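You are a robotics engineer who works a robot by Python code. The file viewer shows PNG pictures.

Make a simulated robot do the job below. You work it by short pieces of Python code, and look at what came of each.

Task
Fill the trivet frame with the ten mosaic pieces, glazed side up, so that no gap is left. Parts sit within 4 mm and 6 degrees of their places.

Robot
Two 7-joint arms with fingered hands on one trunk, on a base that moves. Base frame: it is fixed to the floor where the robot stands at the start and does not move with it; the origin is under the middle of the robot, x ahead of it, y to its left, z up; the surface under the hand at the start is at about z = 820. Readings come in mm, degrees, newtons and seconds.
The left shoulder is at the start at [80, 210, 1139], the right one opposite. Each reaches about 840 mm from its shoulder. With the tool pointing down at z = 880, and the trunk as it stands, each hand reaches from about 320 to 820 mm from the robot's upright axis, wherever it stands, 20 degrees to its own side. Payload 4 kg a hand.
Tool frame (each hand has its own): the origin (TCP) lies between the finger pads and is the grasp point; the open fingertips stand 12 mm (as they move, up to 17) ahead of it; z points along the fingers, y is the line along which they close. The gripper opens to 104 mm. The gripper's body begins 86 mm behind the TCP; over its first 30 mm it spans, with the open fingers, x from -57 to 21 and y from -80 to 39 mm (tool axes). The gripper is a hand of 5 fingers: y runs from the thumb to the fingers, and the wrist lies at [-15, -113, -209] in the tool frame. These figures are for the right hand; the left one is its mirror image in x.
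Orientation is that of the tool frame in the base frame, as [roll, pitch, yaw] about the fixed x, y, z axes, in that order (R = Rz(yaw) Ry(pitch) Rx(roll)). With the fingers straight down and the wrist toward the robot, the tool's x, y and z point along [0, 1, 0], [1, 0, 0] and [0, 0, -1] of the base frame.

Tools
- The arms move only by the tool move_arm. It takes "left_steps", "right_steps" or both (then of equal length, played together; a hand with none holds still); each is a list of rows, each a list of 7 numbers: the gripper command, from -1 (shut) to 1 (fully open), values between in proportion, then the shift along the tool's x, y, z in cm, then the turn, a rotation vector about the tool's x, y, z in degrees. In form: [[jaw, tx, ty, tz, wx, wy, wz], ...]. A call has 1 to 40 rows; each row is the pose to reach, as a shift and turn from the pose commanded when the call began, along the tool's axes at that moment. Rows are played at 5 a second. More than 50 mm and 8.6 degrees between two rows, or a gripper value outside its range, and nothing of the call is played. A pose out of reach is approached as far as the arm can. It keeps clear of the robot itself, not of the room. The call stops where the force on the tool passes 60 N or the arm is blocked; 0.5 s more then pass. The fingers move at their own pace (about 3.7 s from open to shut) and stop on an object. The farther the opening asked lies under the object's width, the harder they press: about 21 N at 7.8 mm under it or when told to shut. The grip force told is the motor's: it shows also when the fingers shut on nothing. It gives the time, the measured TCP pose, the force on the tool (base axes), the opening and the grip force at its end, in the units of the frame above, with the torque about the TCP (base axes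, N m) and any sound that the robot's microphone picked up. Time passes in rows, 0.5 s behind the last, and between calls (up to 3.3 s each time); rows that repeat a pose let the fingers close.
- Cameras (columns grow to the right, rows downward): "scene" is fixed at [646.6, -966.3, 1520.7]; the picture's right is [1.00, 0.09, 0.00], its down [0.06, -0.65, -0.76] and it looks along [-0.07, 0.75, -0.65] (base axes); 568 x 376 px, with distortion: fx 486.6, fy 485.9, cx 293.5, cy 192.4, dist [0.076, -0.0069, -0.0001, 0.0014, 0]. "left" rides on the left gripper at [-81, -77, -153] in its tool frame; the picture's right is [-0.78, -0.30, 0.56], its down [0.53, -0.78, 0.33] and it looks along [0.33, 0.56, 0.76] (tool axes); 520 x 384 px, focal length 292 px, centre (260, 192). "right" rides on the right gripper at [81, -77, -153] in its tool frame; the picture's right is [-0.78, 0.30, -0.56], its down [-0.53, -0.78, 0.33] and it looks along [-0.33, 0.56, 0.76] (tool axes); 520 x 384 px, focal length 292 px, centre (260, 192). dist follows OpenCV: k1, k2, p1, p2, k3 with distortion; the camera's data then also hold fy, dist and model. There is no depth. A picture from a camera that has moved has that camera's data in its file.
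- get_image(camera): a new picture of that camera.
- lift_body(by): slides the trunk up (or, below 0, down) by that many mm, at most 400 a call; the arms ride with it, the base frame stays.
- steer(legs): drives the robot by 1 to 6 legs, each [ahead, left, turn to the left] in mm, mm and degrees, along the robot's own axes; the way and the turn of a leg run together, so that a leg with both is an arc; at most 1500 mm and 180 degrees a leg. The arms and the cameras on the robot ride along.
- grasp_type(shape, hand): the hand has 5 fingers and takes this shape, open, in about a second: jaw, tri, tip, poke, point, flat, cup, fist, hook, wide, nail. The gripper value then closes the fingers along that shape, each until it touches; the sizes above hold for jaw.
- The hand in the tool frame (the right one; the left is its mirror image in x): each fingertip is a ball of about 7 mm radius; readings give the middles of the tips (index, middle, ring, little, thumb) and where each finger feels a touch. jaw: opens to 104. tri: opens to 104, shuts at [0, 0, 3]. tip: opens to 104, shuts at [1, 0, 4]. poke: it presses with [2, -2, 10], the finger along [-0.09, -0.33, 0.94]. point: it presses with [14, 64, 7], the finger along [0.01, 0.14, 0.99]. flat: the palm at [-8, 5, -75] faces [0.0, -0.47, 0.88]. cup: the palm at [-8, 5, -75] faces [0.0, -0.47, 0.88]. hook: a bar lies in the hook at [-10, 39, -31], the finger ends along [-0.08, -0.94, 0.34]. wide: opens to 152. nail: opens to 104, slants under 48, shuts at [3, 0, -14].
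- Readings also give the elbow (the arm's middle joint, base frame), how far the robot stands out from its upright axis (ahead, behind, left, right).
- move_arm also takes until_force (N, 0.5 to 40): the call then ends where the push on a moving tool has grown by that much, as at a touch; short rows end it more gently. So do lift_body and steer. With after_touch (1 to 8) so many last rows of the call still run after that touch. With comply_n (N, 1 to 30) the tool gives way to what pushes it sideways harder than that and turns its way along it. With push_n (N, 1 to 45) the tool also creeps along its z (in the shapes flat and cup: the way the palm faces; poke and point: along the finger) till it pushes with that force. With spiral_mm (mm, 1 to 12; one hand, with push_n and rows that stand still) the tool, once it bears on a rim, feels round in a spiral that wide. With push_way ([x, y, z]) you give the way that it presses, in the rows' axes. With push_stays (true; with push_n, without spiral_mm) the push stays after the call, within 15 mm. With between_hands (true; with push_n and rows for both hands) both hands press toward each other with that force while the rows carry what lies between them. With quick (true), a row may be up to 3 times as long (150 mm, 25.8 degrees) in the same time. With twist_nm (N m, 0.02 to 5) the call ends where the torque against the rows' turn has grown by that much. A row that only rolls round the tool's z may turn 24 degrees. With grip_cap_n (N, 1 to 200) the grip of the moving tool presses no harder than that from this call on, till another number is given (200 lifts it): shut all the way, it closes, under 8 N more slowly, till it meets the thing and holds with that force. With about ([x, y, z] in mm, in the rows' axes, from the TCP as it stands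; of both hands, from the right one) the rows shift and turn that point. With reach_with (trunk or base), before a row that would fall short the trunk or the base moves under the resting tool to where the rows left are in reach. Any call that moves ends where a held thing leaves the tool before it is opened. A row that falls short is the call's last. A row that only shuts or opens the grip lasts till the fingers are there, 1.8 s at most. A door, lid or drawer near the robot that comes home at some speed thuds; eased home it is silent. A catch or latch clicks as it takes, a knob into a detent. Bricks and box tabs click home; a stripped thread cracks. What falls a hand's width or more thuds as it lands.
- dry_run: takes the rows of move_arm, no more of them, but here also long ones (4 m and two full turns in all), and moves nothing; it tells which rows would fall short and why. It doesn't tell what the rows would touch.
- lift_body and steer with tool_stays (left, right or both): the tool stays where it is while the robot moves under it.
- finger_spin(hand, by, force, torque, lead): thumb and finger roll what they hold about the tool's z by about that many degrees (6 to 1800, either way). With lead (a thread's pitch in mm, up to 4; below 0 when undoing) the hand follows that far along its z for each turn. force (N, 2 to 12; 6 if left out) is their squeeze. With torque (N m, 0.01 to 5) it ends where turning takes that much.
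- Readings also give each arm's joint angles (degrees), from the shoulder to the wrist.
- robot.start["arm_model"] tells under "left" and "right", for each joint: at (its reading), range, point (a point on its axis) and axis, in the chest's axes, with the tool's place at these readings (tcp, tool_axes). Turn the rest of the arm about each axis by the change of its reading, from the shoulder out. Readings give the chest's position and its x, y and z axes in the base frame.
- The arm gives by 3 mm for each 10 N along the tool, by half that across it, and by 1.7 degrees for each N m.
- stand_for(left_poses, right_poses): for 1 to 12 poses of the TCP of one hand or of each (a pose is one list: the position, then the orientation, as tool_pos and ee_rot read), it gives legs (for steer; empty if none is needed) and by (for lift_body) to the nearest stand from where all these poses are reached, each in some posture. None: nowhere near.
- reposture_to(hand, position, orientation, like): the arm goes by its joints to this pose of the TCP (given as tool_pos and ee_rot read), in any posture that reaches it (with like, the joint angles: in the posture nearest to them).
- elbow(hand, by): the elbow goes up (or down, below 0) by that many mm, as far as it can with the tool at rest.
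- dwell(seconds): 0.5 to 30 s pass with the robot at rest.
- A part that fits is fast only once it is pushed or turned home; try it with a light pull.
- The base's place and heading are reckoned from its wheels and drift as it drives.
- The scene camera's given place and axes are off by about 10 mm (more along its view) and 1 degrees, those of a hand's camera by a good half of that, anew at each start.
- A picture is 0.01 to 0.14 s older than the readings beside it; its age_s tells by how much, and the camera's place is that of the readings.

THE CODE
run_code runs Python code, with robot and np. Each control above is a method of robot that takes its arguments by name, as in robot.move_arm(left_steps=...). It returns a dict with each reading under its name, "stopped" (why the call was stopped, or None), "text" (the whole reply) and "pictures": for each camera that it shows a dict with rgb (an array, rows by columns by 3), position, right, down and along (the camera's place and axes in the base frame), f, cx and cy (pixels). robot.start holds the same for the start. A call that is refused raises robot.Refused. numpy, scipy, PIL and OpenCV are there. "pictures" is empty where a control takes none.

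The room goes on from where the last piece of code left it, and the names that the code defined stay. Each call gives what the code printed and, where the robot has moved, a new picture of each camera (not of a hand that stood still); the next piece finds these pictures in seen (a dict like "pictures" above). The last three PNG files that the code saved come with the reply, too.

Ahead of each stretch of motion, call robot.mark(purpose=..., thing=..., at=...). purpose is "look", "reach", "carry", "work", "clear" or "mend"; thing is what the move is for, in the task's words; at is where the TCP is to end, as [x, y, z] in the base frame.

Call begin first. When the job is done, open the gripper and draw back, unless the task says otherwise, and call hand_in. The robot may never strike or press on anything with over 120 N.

Request:
begin()

```text
The code runs in /workdir/runs/start0.
clock: 0.0
left_tool_pos: [499.0, -41.0, 1089.3]
left_ee_rot: [-179.9, 0.0, 90.1]
left_wrist_force: [0.7, 0.0, 0.5]
left_ft_torque: [0.01, 0.03, 0.04]
left_width: 103.7
left_grip_force: 0.1
left_shape: jaw
left_fingertips: [[-5.5, 57.4, 2.9], [11.0, 59.4, 3.8], [27.7, 60.0, -0.1], [42.9, 57.2, -19.1], [0.5, -59.2, 1.7]]
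left_joint angles: [-49.5, 71.9, 16.2, 85.1, -43.1, -115.4, 6.9]
left_elbow: [255.7, -6.3, 1026.2]
right_tool_pos: [365.3, -411.5, 1049.2]
right_ee_rot: [-179.9, -0.2, 89.9]
right_wrist_force: [0.6, 0.6, -0.5]
right_ft_torque: [-0.01, 0.02, 0.02]
right_width: 103.9
right_grip_force: 0.0
right_shape: jaw
right_fingertips: [[6.6, 57.4, 3.1], [-11.3, 59.3, 4.1], [-28.5, 59.4, 0.4], [-42.4, 56.5, -18.5], [0.8, -58.7, 1.7]]
right_joint angles: [79.1, 64.2, -30.6, 112.9, 70.1, -115.3, 5.9]
right_elbow: [121.1, -467.5, 993.8]
trunk travel left (down, up): [-514.0, 326.0]
robot x, y, heading: [-1.3, 1.0, -0.3]
stands out: [575.0, 270.0, 299.0, 540.0]
chest position: [2.3, -2.9, 1138.9]
chest axes: [[1.0, 0.0, -0.0021], [0.0, 1.0, 0.0019], [0.0021, -0.0019, 1.0]]
at 0 s; pictures: scene, right, left
```

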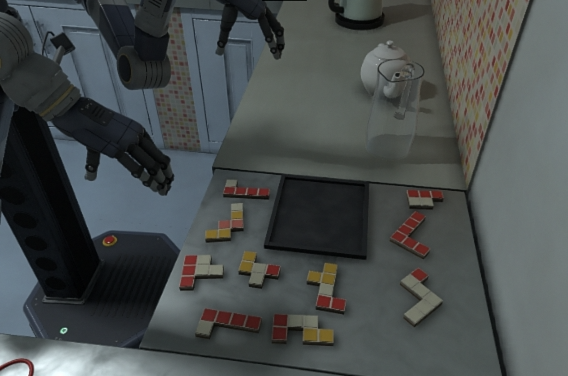

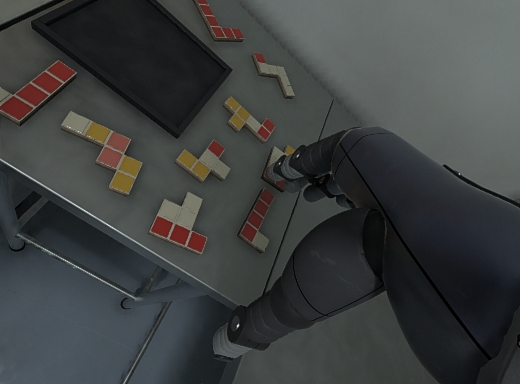

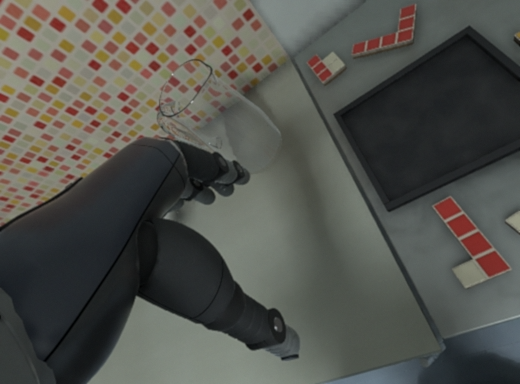

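```python
from PIL import Image
import cv2, json
S=robot.start
print(S.keys())
for k,p in S['pictures'].items():
    print(k,{a:b for a,b in p.items() if a!='rgb'})
    Image.fromarray(p['rgb']).save(f'start_{k}.png')
im=Image.fromarray(S['pictures']['scene']['rgb']).crop((150,160,480,360)).resize((1650,1000),Image.LANCZOS); im.save('a.png')
Image.fromarray(S['pictures']['right']['rgb']).crop((0,0,340,280)).resize((1360,1120),Image.LANCZOS).save('b.png')
Image.fromarray(S['pictures']['left']['rgb']).crop((280,0,520,320)).resize((960,1280),Image.LANCZOS).save('c.png')
print(S['arm_model'])
```

```text
dict_keys(['stopped', 'text', 'clock', 'left_tool_pos', 'left_ee_rot', 'left_wrist_force', 'left_ft_torque', 'left_width', 'left_grip_force', 'left_shape', 'left_fingertips', 'left_joint angles', 'left_elbow', 'right_tool_pos', 'right_ee_rot', 'right_wrist_force', 'right_ft_torque', 'right_width', 'right_grip_force', 'right_shape', 'right_fingertips', 'right_joint angles', 'right_elbow', 'trunk travel left (down, up)', 'robot x, y, heading', 'stands out', 'chest position', 'chest axes', 'pictures', 'arm_model'])
scene {'position': array([ 646.6, -966.3, 1520.7]), 'right': array([0.9963, 0.0858, 0.    ]), 'down': array([ 0.0561, -0.6508, -0.7572]), 'along': array([-0.065 ,  0.7544, -0.6532]), 'f': 486.6, 'cx': 293.5, 'cy': 192.4, 'fy': 485.9, 'dist': array([ 0.076 , -0.0069, -0.0001,  0.0014,  0.    ]), 'model': 'radial', 'age_s': 0.064}
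right {'position': array([ 290.4, -328.8, 1200.5]), 'right': array([ 0.2954, -0.7765,  0.5565]), 'down': array([-0.7774, -0.534 , -0.3323]), 'along': array([ 0.5552, -0.3344, -0.7615]), 'f': 291.8, 'cx': 260.0, 'cy': 192.0, 'age_s': 0.032}
left {'position': array([ 422.7, -122.9, 1242.3]), 'right': array([-0.2976, -0.774 , -0.5589]), 'down': array([-0.777 ,  0.5365, -0.3293]), 'along': array([ 0.5546,  0.3362, -0.7612]), 'f': 291.8, 'cx': 260.0, 'cy': 192.0, 'age_s': 0.032}
{'left': {'at': [-49.46, 71.86, 16.2, 85.08, -43.07, -115.38, 6.87], 'range': [[-107.0, 107.0], [-66.0, 124.0], [-147.0, 147.0], [2.0, 147.0], [-164.0, 164.0], [-115.0, 115.0], [-172.0, 172.0]], 'point': [[77.4, 212.3, 69.9], [77.6, 212.1, -0.1], [133.2, 147.1, -27.9], [255.0, -3.8, -111.0], [287.2, 0.3, -18.5], [380.2, -21.3, 161.8], [422.5, -21.4, 106.0]], 'axis': [[-0.0021, 0.0019, 1.0], [-0.76, -0.65, -0.0004], [-0.6183, 0.7228, 0.3087], [-0.6739, -0.6897, 0.265], [-0.456, 0.106, -0.8836], [-0.0953, -0.993, -0.07], [-0.604, 0.0018, 0.797]], 'slides': [False, False, False, False, False, False, False], 'tcp': [494.2, -36.8, -47.1], 'tool_axes': [[0.0, 1.0, -0.0023], [1.0, 0.0, 0.0028], [0.0028, -0.0023, -1.0]]}, 'right': {'at': [79.1, 64.23, -30.61, 112.88, 70.06, -115.34, 5.93], 'range': [[-107.0, 107.0], [-66.0, 124.0], [-147.0, 147.0], [2.0, 147.0], [-164.0, 164.0], [-115.0, 115.0], [-172.0, 172.0]], 'point': [[77.4, -207.7, 70.7], [77.6, -207.9, 0.7], [93.0, -287.5, -38.3], [117.6, -468.0, -144.7], [153.9, -440.4, -57.9], [247.3, -420.9, 122.4], [289.6, -421.1, 66.6]], 'axis': [[0.0021, -0.0019, -1.0], [-0.982, -0.1891, -0.0017], [0.1712, -0.8851, -0.4327], [-0.8043, -0.3792, 0.4575], [0.4577, 0.0957, 0.8839], [0.082, -0.9945, 0.0652], [0.6043, -0.0024, -0.7968]], 'slides': [False, False, False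, False, False, False, False], 'tcp': [361.4, -406.5, -86.5], 'tool_axes': [[0.0002, 1.0, -0.0028], [1.0, -0.0002, 0.0031], [0.0031, -0.0028, -1.0]]}}
at 0 s; pictures: a.png, b.png, c.png
```

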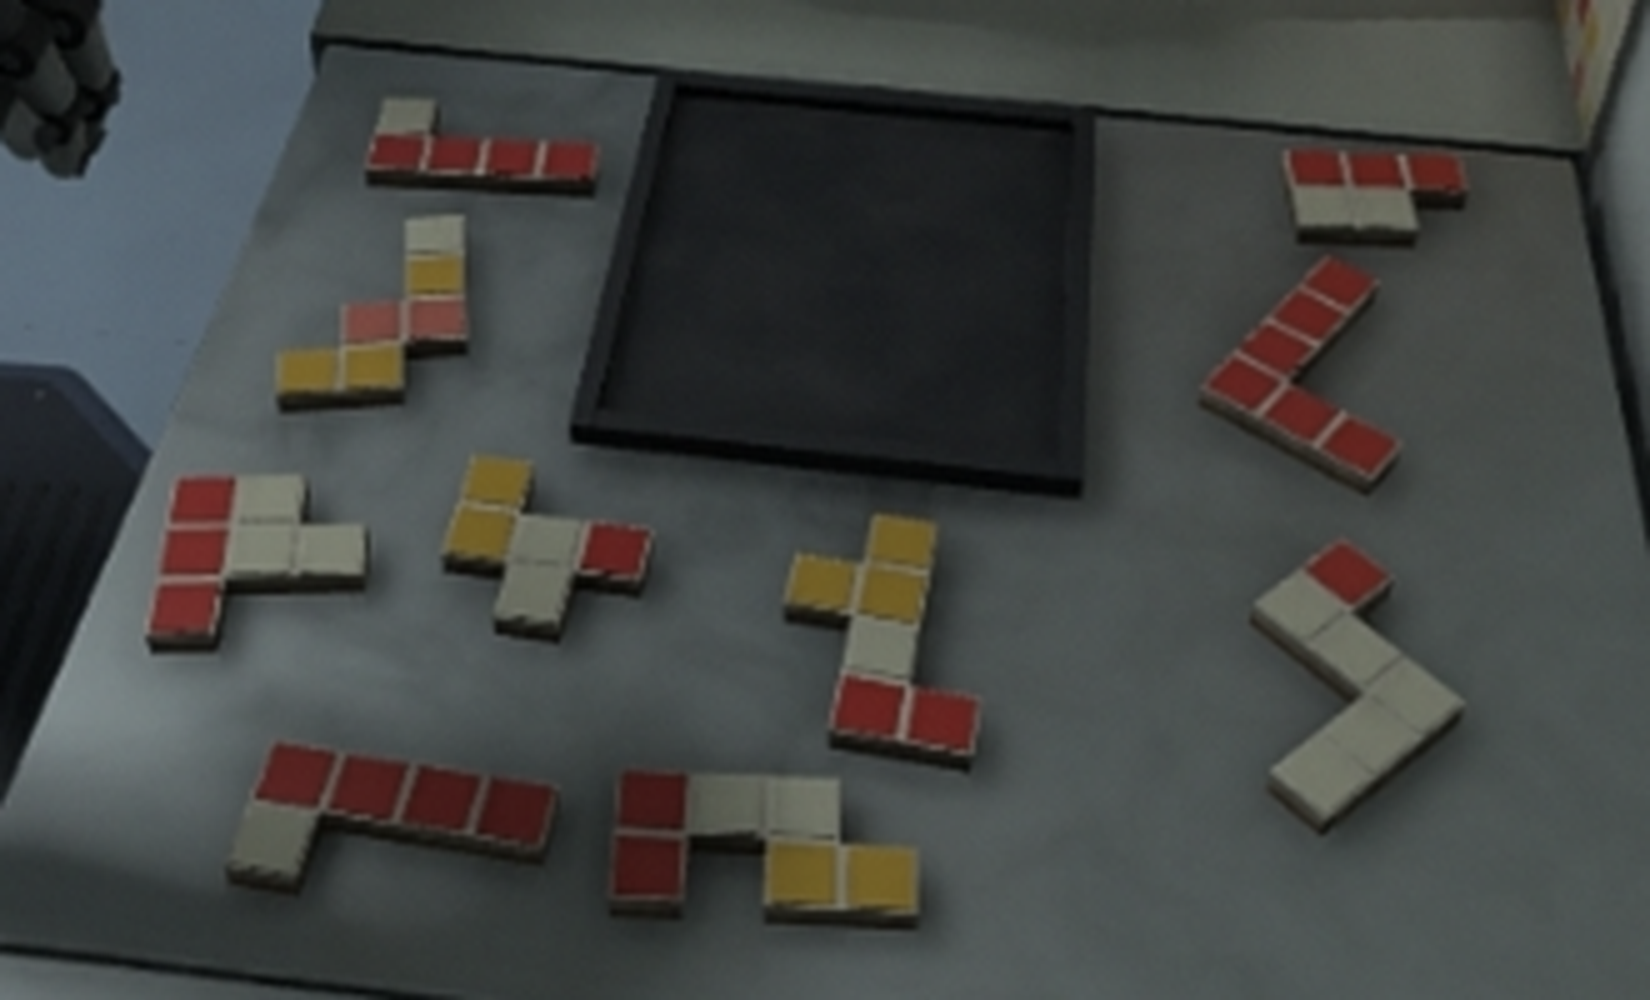

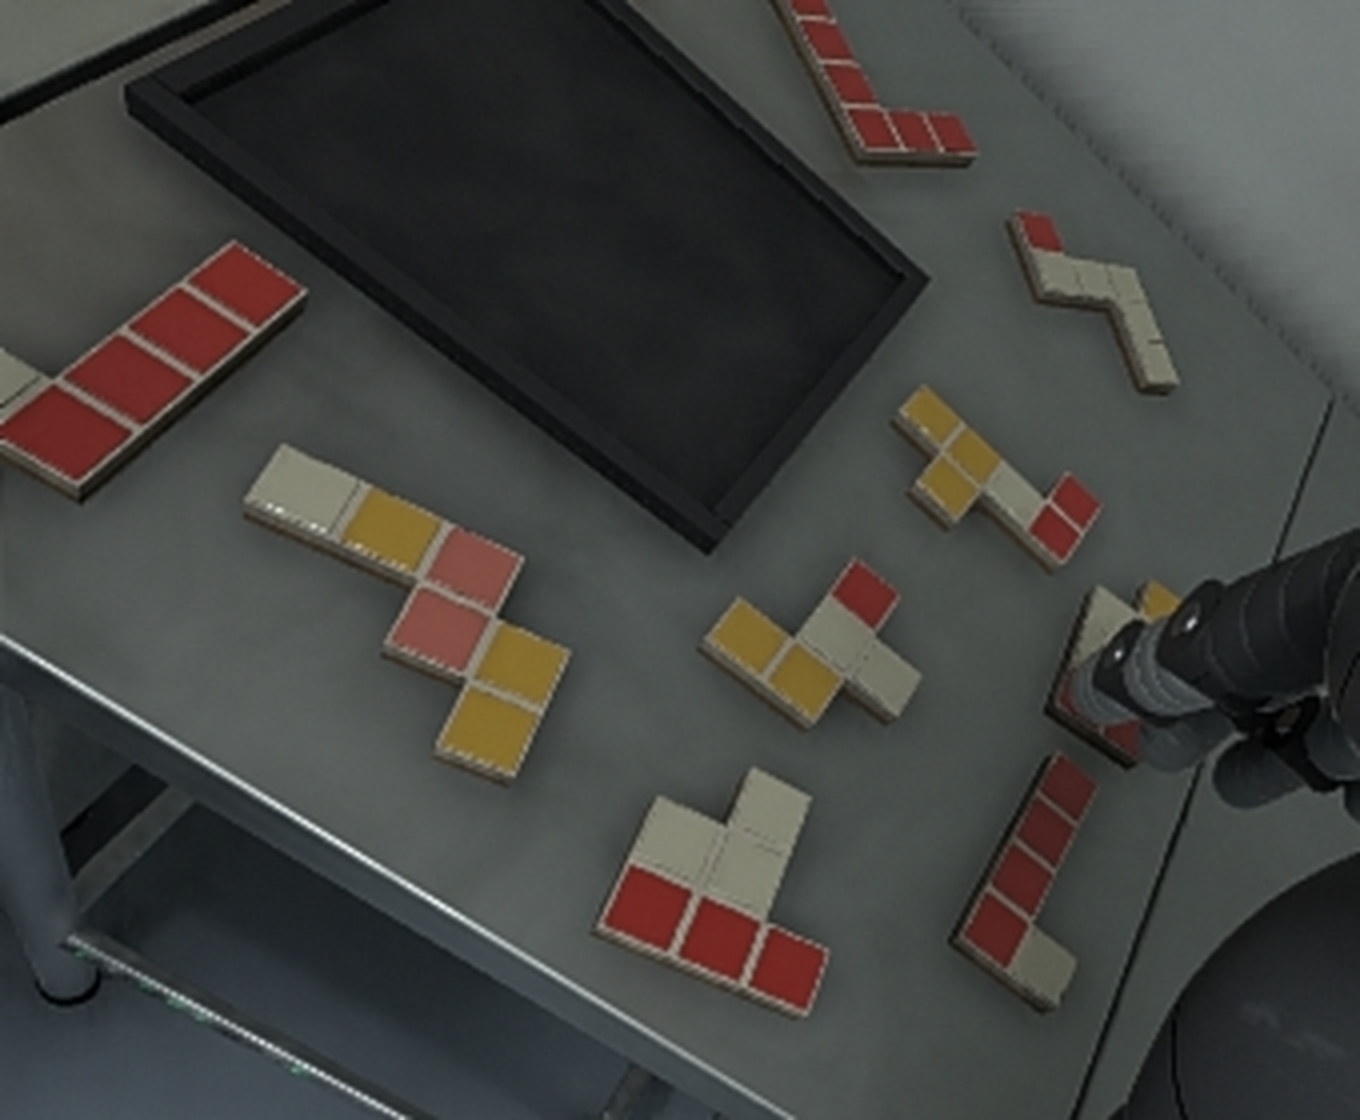

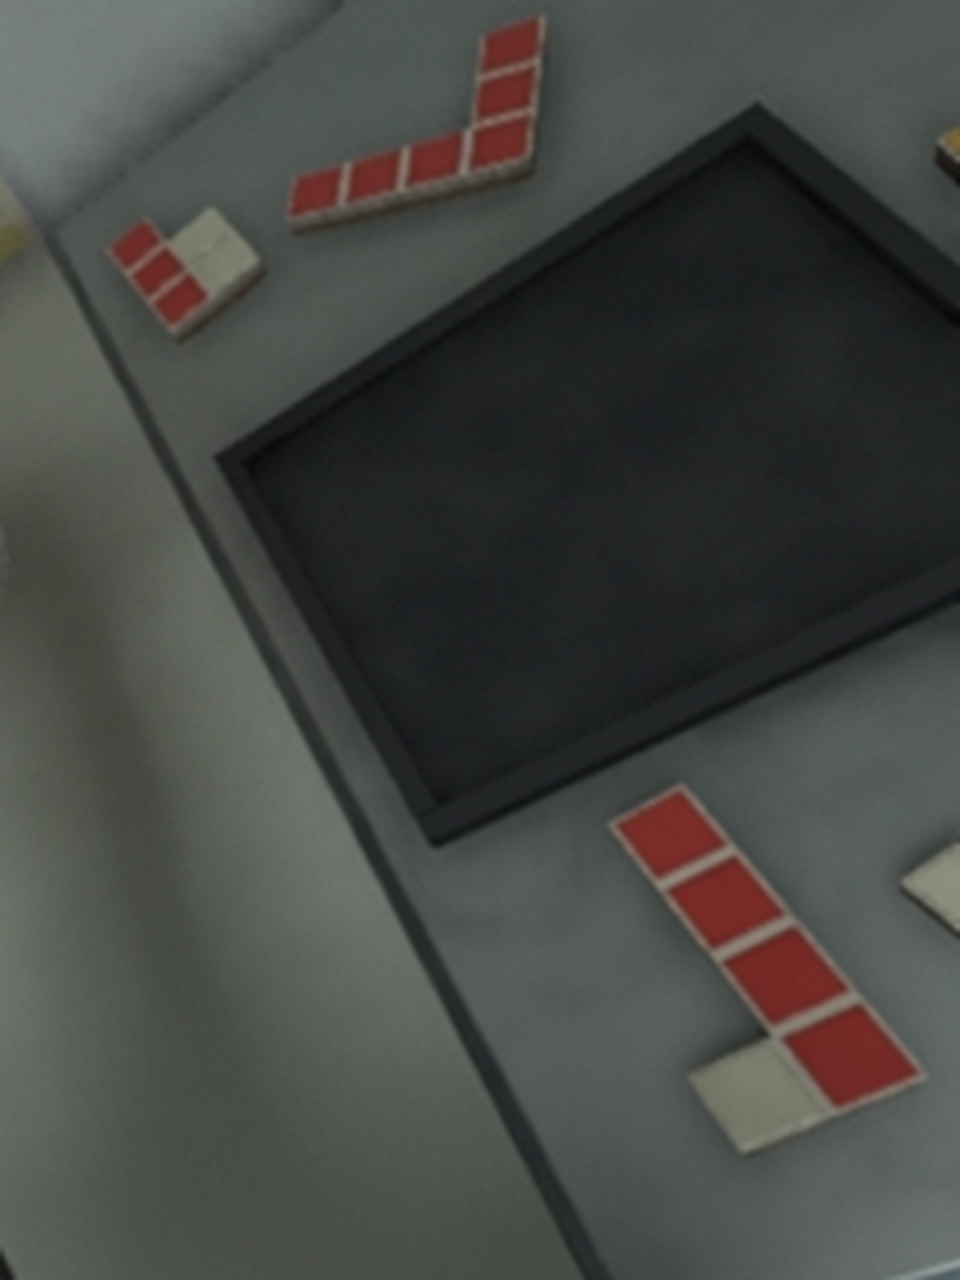

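```python
from scipy.spatial.transform import Rotation as Rot
def cam_R(p): 
    R=np.array([p['right'],p['down'],p['along']]); u,s,vt=np.linalg.svd(R); return u@vt
def project(p,P):
    P=np.asarray(P,float); c=(P-p['position'])@cam_R(p).T
    x=c[...,0]/c[...,2]; y=c[...,1]/c[...,2]
    if 'dist' in p:
        k1,k2,p1,p2,k3=p['dist']; r2=x*x+y*y; d=1+k1*r2+k2*r2**2+k3*r2**3
        x,y=x*d+2*p1*x*y+p2*(r2+2*x*x), y*d+p1*(r2+2*y*y)+2*p2*x*y
    return np.stack([p['f']*x+p['cx'],p.get('fy',p['f'])*y+p['cy']],-1)
def ray(p,uv):
    uv=np.atleast_2d(np.asarray(uv,float))
    K=np.array([[p['f'],0,p['cx']],[0,p.get('fy',p['f']),p['cy']],[0,0,1]])
    n=cv2.undistortPoints(uv[:,None,:],K,np.asarray(p.get('dist',np.zeros(5)),float))[:,0]
    return np.c_[n,np.ones(len(n))]@cam_R(p)
def back(p,uv,z):
    d=ray(p,uv); t=(z-p['position'][2])/d[:,2]; return p['position']+d*t[:,None]
def top(p,z,x0=380,x1=1000,y0=-650,y1=-130,s=2.5,img=None):
    xs=x0+(np.arange(int((x1-x0)*s))+.5)/s; ys=y1-(np.arange(int((y1-y0)*s))+.5)/s
    X,Y=np.meshgrid(xs,ys); uv=project(p,np.stack([X,Y,np.full_like(X,z)],-1)).astype(np.float32)
    return cv2.remap(p['rgb'] if img is None else img,uv[...,0],uv[...,1],cv2.INTER_CUBIC)
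P0={}
for k in ['scene','right','left']:
    ims=[S['pictures'][k]['rgb'].astype(float)]
    for i in range(3):
        r=robot.get_image(camera=k); ims.append(r['pictures'][k]['rgb'].astype(float))
    print(k,np.std(ims[1]-ims[2]),r['pictures'][k]['position'])
    P0[k]=dict(S['pictures'][k]); P0[k]['rgb']=np.round(np.mean(ims,0)).astype(np.uint8)
    t=top(P0[k],828); t=(255*(t/255.)**0.65).astype(np.uint8)
    for x in range(400,1000,50): cv2.line(t,(int((x-380)*2.5),0),(int((x-380)*2.5),12),(0,255,0)); cv2.putText(t,str(x),(int((x-380)*2.5),25),0,0.5,(0,255,0))
    for y in range(-600,-130,50): cv2.line(t,(0,int((-130-y)*2.5)),(12,int((-130-y)*2.5)),(0,255,0)); cv2.putText(t,str(y),(14,int((-130-y)*2.5)),0,0.5,(0,255,0))
    Image.fromarray(t).save(f'top_{k}.png')
print(r['text'])
PC={'A':{(0,0):'r',(1,0):'r',(2,0):'r',(3,0):'r',(0,1):'w'},
'B':{(2,3):'w',(2,2):'y',(2,1):'p',(1,1):'p',(1,0):'y',(0,0):'y'},
'C':{(0,0):'r',(0,1):'r',(0,2):'r',(1,2):'w',(1,1):'w',(2,1):'w'},
'D':{(0,2):'y',(0,1):'y',(1,1):'w',(1,0):'w',(2,1):'r'},
'E':{(1,3):'y',(1,2):'y',(0,2):'y',(1,1):'w',(1,0):'r',(2,0):'r'},
'F':{(0,1):'r',(1,1):'r',(2,1):'r',(3,1):'r',(0,0):'w'},
'G':{(0,0):'r',(0,1):'r',(1,1):'w',(2,1):'w',(2,0):'y',(3,0):'y'},
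'H':{(0,1):'r',(1,1):'r',(2,1):'r',(0,0):'w',(1,0):'w'},
'I':{(0,0):'r',(0,1):'r',(0,2):'r',(0,3):'r',(1,0):'r',(2,0):'r'},
'J':{(0,3):'r',(0,2):'w',(1,2):'w',(2,2):'w',(2,1):'w',(2,0):'w'}}
def rot(c,k):
    x,y=c
    for _ in range(k%4): x,y=-y,x
    return x,y
def solve(W,H):
    pl={}
    for n,cs in PC.items():
        for k in range(4):
            cc=[rot(c,k) for c in cs]
            for ox in range(-4,W+4):
                for oy in range(-4,H+4):
                    q=[(x+ox,y+oy) for x,y in cc]
                    if all(0<=x<W and 0<=y<H for x,y in q):
                        m=sum(1<<(y*W+x) for x,y in q); lo=min(y*W+x for x,y in q)
                        pl.setdefault(lo,[]).append((n,k,ox,oy,m))
    sols=[]
    def rec(m,used,cur):
        if len(used)==10: sols.append(list(cur)); return
        lo=((~m)&(m+1)).bit_length()-1
        for e in pl.get(lo,[]):
            if e[0] not in used and not m&e[4]: rec(m|e[4],used|{e[0]},cur+[e])
    rec(0,frozenset(),[]); return sols
sols=solve(7,8); print(len(sols))
for s in sols:
    g={}
    for n,k,ox,oy,m in s:
        for c,col in PC[n].items():
            x,y=rot(c,k); g[x+ox,y+oy]=(n,col)
    for y in range(7,-1,-1): print(' '.join(g[x,y][0] for x in range(7)),'   ',' '.join(g[x,y][1] for x in range(7)))
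    print([e[:4] for e in s])
```

```text
scene 1.0814724652403556 [ 646.6 -966.3 1520.7]
right 2.538258814025453 [ 290.4 -328.8 1200.5]
left 1.5349686969338585 [ 422.7 -122.9 1242.3]
taken
2
I I I I H H H     r r r r r r r
I J J J H H E     r w w w w w r
I J B E E E E     r w y y y w r
J J B B E F F     r w y p y w r
A A G B B B F     r w y p y w r
A G G D D C F     r w y y y w r
A G D D C C F     r w w w w w r
A G G D C C C     r r r r r r r
[('A', 3, 0, 3), ('G', 1, 2, 0), ('D', 3, 2, 2), ('C', 1, 6, 0), ('F', 3, 5, 4), ('B', 3, 2, 5), ('J', 1, 3, 4), ('E', 1, 6, 4), ('I', 3, 0, 7), ('H', 0, 4, 6)]
C C C D G G A     r r r r r r r
F C C D D G A     r w w w w w r
F C D D G G A     r w y y y w r
F B B B G A A     r w y p y w r
F F E B B J J     r w y p y w r
E E E E B J I     r w y y y w r
E H H J J J I     r w w w w w r
H H H I I I I     r r r r r r r
[('H', 2, 2, 1), ('I', 1, 6, 0), ('E', 3, 0, 3), ('J', 3, 3, 3), ('B', 1, 4, 2), ('F', 1, 1, 3), ('G', 3, 4, 7), ('A', 1, 6, 4), ('C', 3, 0, 7), ('D', 1, 4, 5)]
at 0 s; pictures: top_scene.png, top_right.png, top_left.png
```

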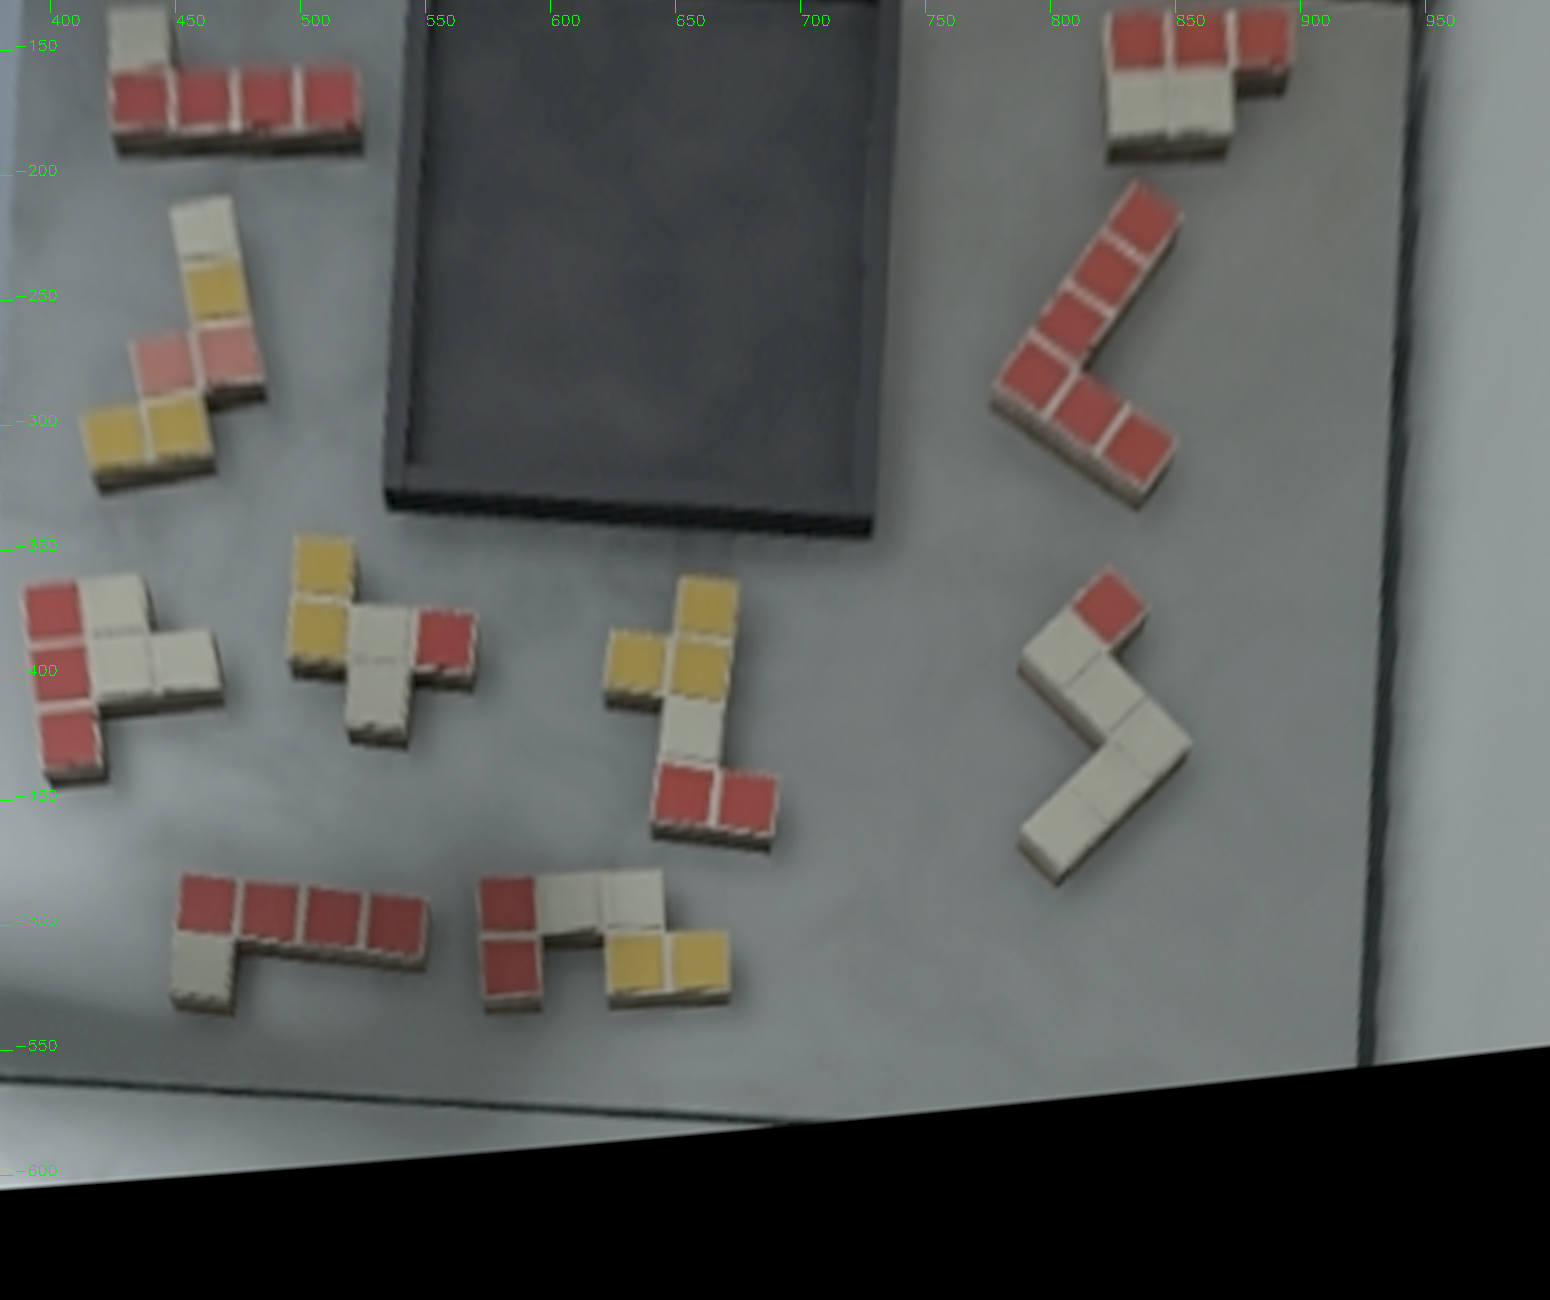

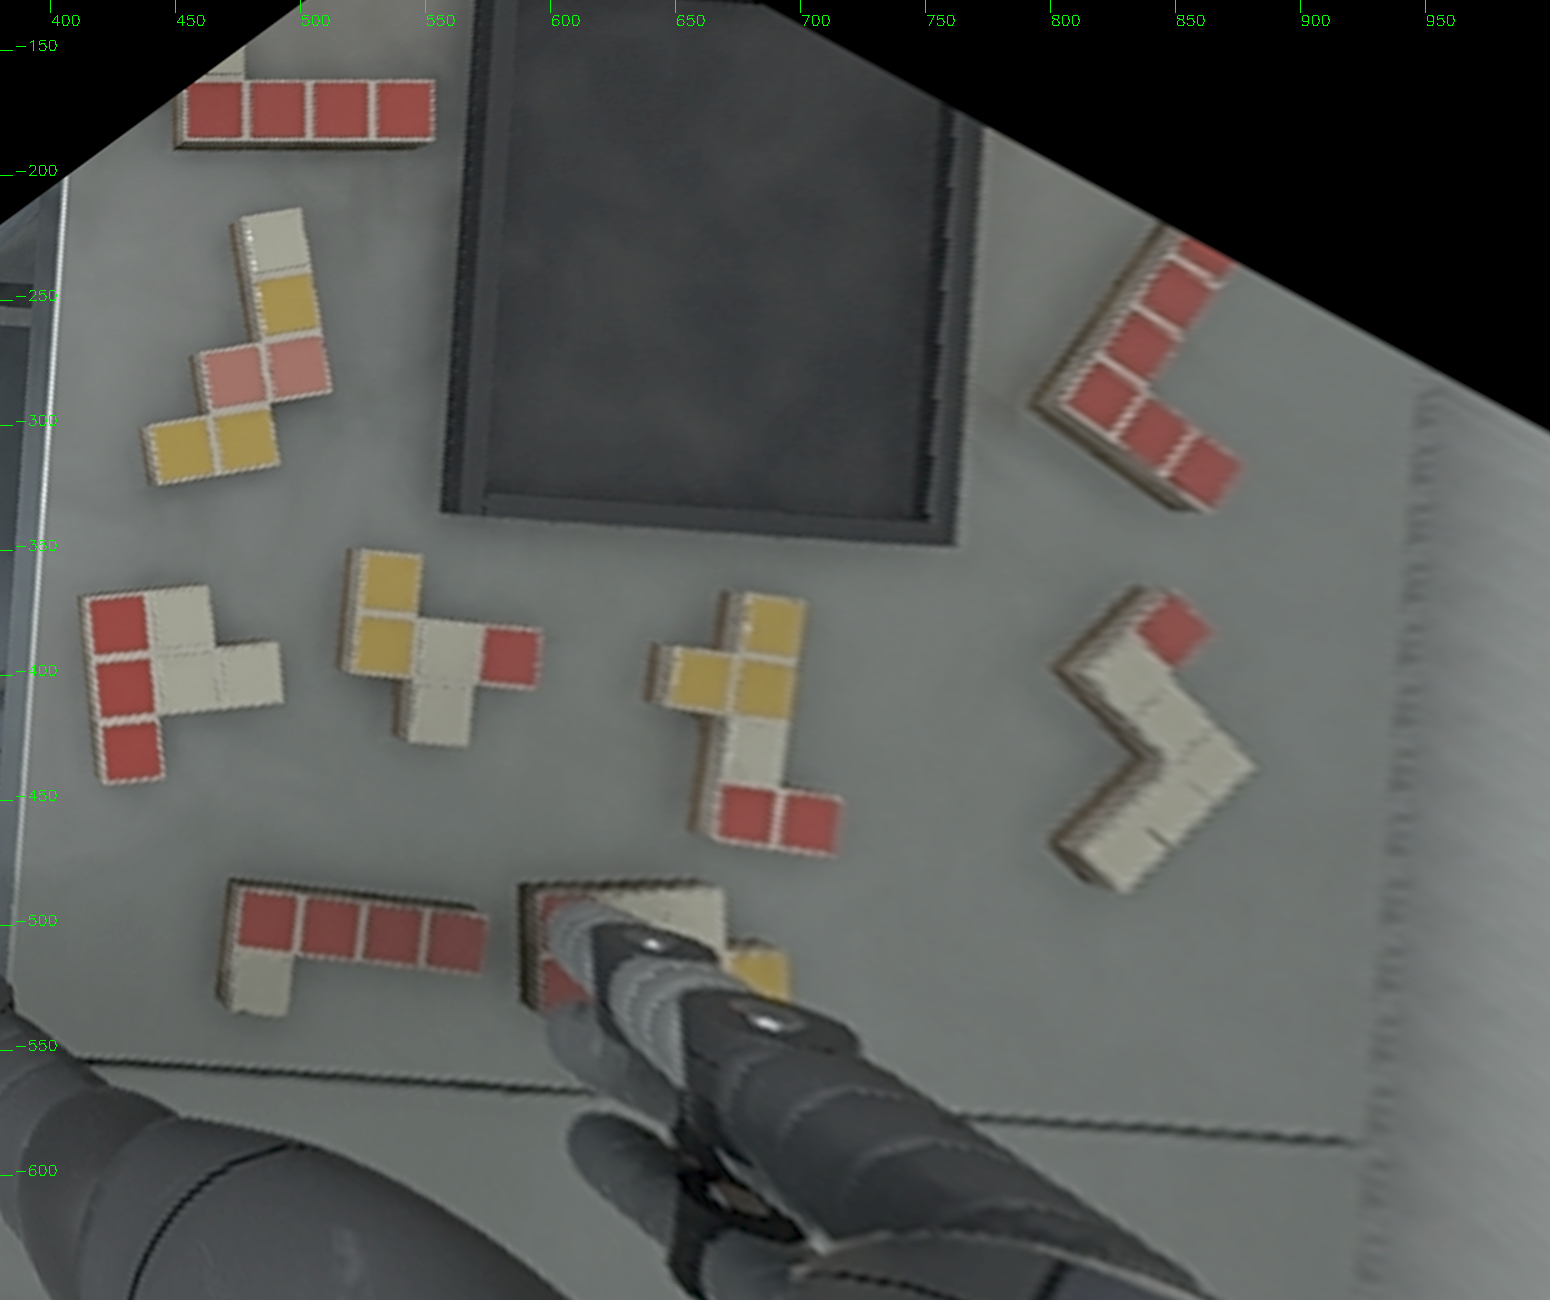

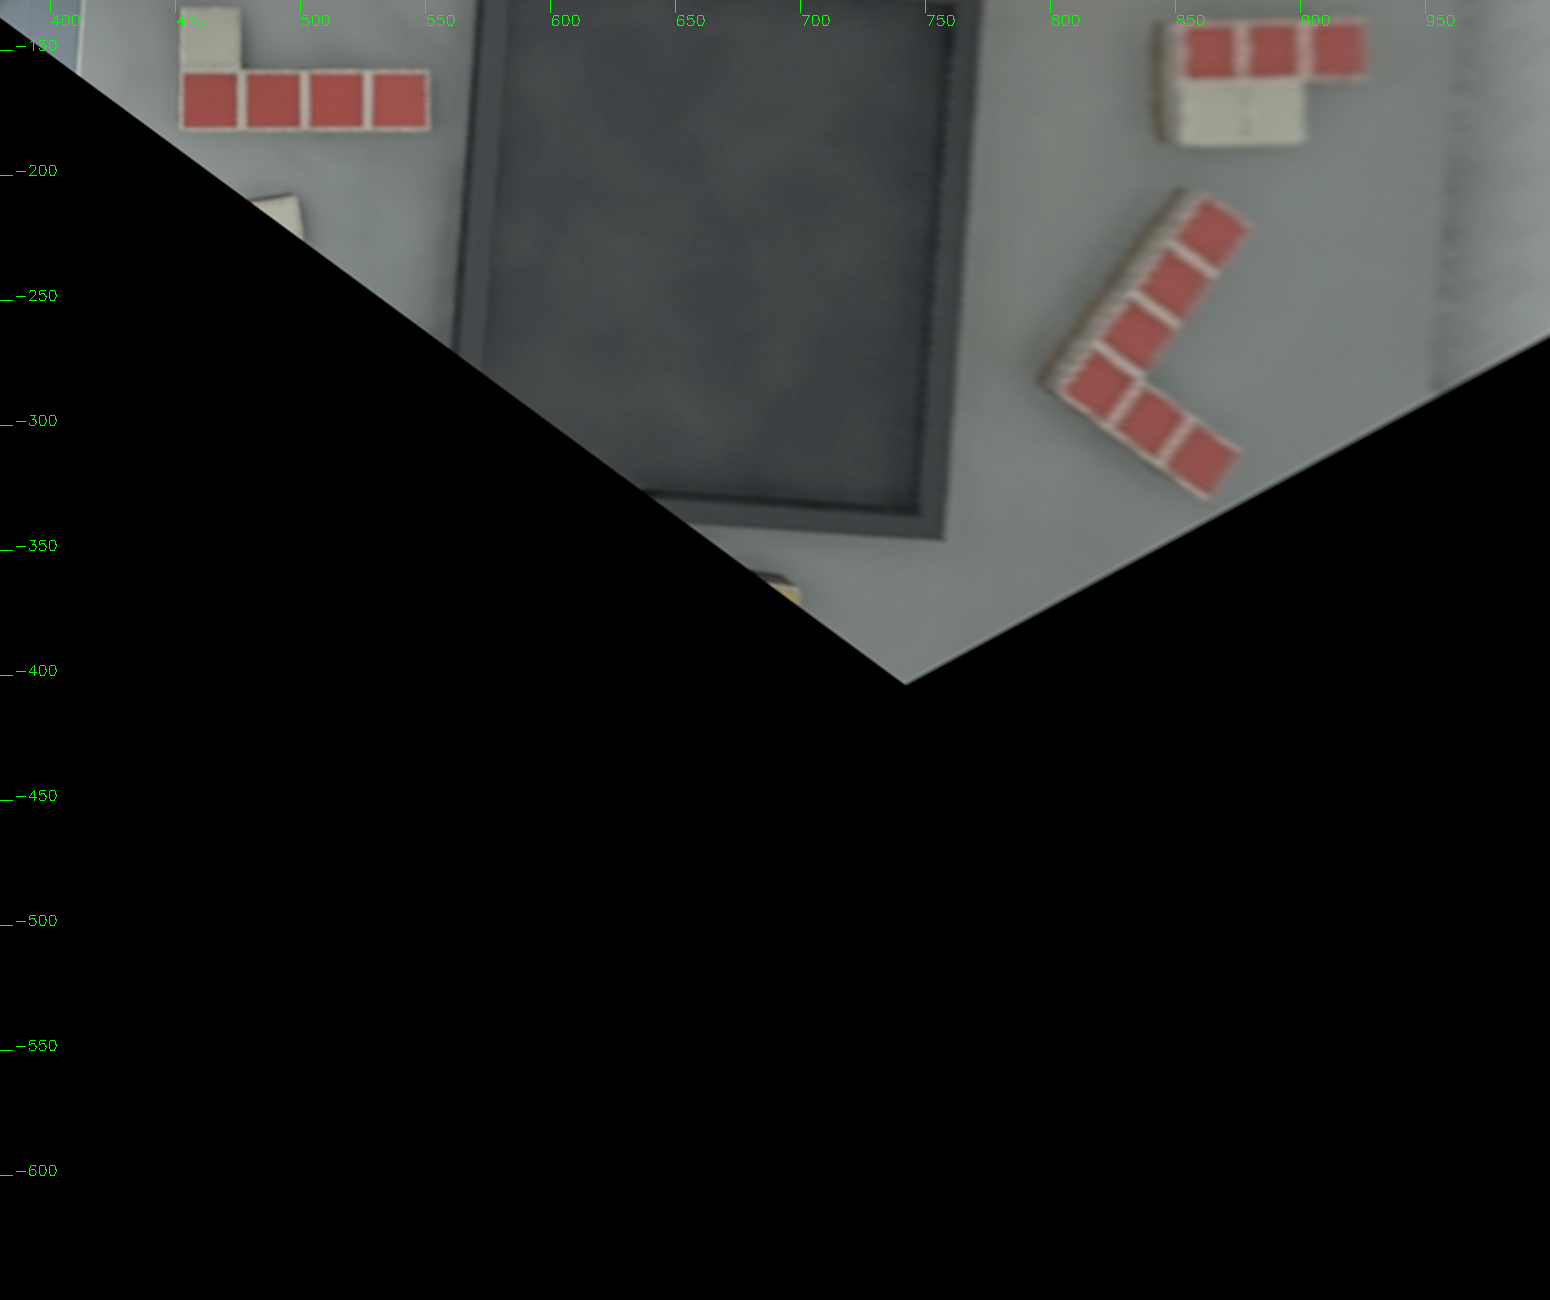

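```python
from scipy.optimize import least_squares
from scipy import ndimage as ndi
import os,time
print(os.cpu_count())
def R2(a): a=np.radians(a); return np.array([[np.cos(a),-np.sin(a)],[np.sin(a),np.cos(a)]])
# pose of cell (0,0) centre, from the top views (right-camera frame)
pose={'A':[466,-174,0],'B':[452,-310,9],'C':[433,-430,5],'D':[532,-413,-4],'E':[653,-454,-4],'F':[484,-523,-5],'G':[607,-524,1],'H':[864,-180,0],'I':[820,-289,-34],'J':[795,-436,-46]}
def blobs(p,z=828,x0=340,x1=1000,y0=-650,y1=-90,s=3):
    t=top(p,z,x0,x1,y0,y1,s).astype(float); ch=(t[...,0]-t[...,2])/(t[...,0]+10)
    m=ndi.binary_opening(ch>0.33,iterations=3); m=ndi.binary_erosion(m,iterations=6)
    lab,n=ndi.label(m); out=[]
    for i in range(1,n+1):
        yy,xx=np.nonzero(lab==i); a=len(xx)/s/s
        if 200<a<420: out.append((x0+(xx.mean()+.5)/s,y1-(yy.mean()+.5)/s,a))
    return np.array(out)
off={'scene':[24,-6],'right':[0,0],'left':[2,-4]}
obs0=[]
for k in P0:
    b=blobs(P0[k]); cnt=0
    for n in PC:
        for c,col in PC[n].items():
            if col=='w': continue
            q=np.array(pose[n][:2])+R2(pose[n][2])@np.array(c)*25.2
            d=np.linalg.norm(b[:,:2]+off[k]-q,axis=1); j=d.argmin()
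            if d[j]<9: obs0.append((k,n,c,project(P0[k],[b[j,0],b[j,1],828]))); cnt+=1
    print(k,len(b),cnt)
def adj(p,d):
    q=dict(p); R=cam_R(p); q['position']=p['position']+R.T@d[:3]
    R=Rot.from_rotvec(np.radians(d[3:6])).as_matrix().T@R
    q['right'],q['down'],q['along']=R; return q
names=list(PC)
def res(x):
    cams={k:adj(P0[k],x[6*i:6*i+6]) for i,k in enumerate(P0)}
    z,pitch=x[18:20]; ps=x[20:].reshape(-1,3); r=[]
    for k,n,c,uv in obs0:
        q=ps[names.index(n)]; w=q[:2]+R2(q[2])@np.array(c)*pitch
        r+=list((project(cams[k],[*w,z])-uv)/0.2)
    r+=list(x[:3]/10)+list(x[3:6]/1)+list(x[6:9]/4)+list(x[9:12]/.5)+list(x[12:15]/4)+list(x[15:18]/.5)+[(z-830)/5,(ps[-1,2]+46)/2]
    return np.array(r)
x0=np.r_[np.zeros(18),828,25,np.array([pose[n] for n in names],float).ravel()]
f=least_squares(res,x0,loss='soft_l1'); np.set_printoptions(precision=2,suppress=True,linewidth=170)
print(f.x[:18].reshape(3,6),f.x[18:20]); print(dict(zip(names,f.x[20:].reshape(-1,3).round(1).tolist()))); print(np.std(f.fun[:-20])*.2)
camd={k:f.x[6*i:6*i+6].copy() for i,k in enumerate(P0)}; pose={n:f.x[20+3*i:23+3*i].copy() for i,n in enumerate(names)}
ZT,PITCH=f.x[18:20]
def gam(t,g=0.6): return (255*(t/255.)**g).astype(np.uint8)
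Image.fromarray(gam(P0['scene']['rgb'])).resize((1704,1128),Image.LANCZOS).save('a.png')
Image.fromarray(gam(P0['right']['rgb'])).crop((0,40,160,200)).resize((1280,1280),Image.NEAREST).save('b.png')
```

```text
2
scene 33 33
right 31 31
left 13 13
[[10.97 -0.01 -4.03 -0.09  0.9   0.37]
 [-3.72  0.3  -0.1   0.31  0.28  0.12]
 [ 1.43 -0.77 -0.56  0.18  0.1  -0.33]] [832.08  25.01]
{'A': [465.0, -173.7, 0.1], 'B': [452.6, -308.0, 9.5], 'C': [432.2, -426.8, 5.7], 'D': [530.2, -410.2, -5.1], 'E': [652.1, -448.9, -8.0], 'F': [483.4, -518.9, -6.5], 'G': [606.6, -520.3, 1.5], 'H': [863.5, -178.8, 1.1], 'I': [819.7, -286.7, -36.0], 'J': [793.5, -432.0, -46.0]}
0.1525915430844096
at 0 s; pictures: a.png, b.png
```

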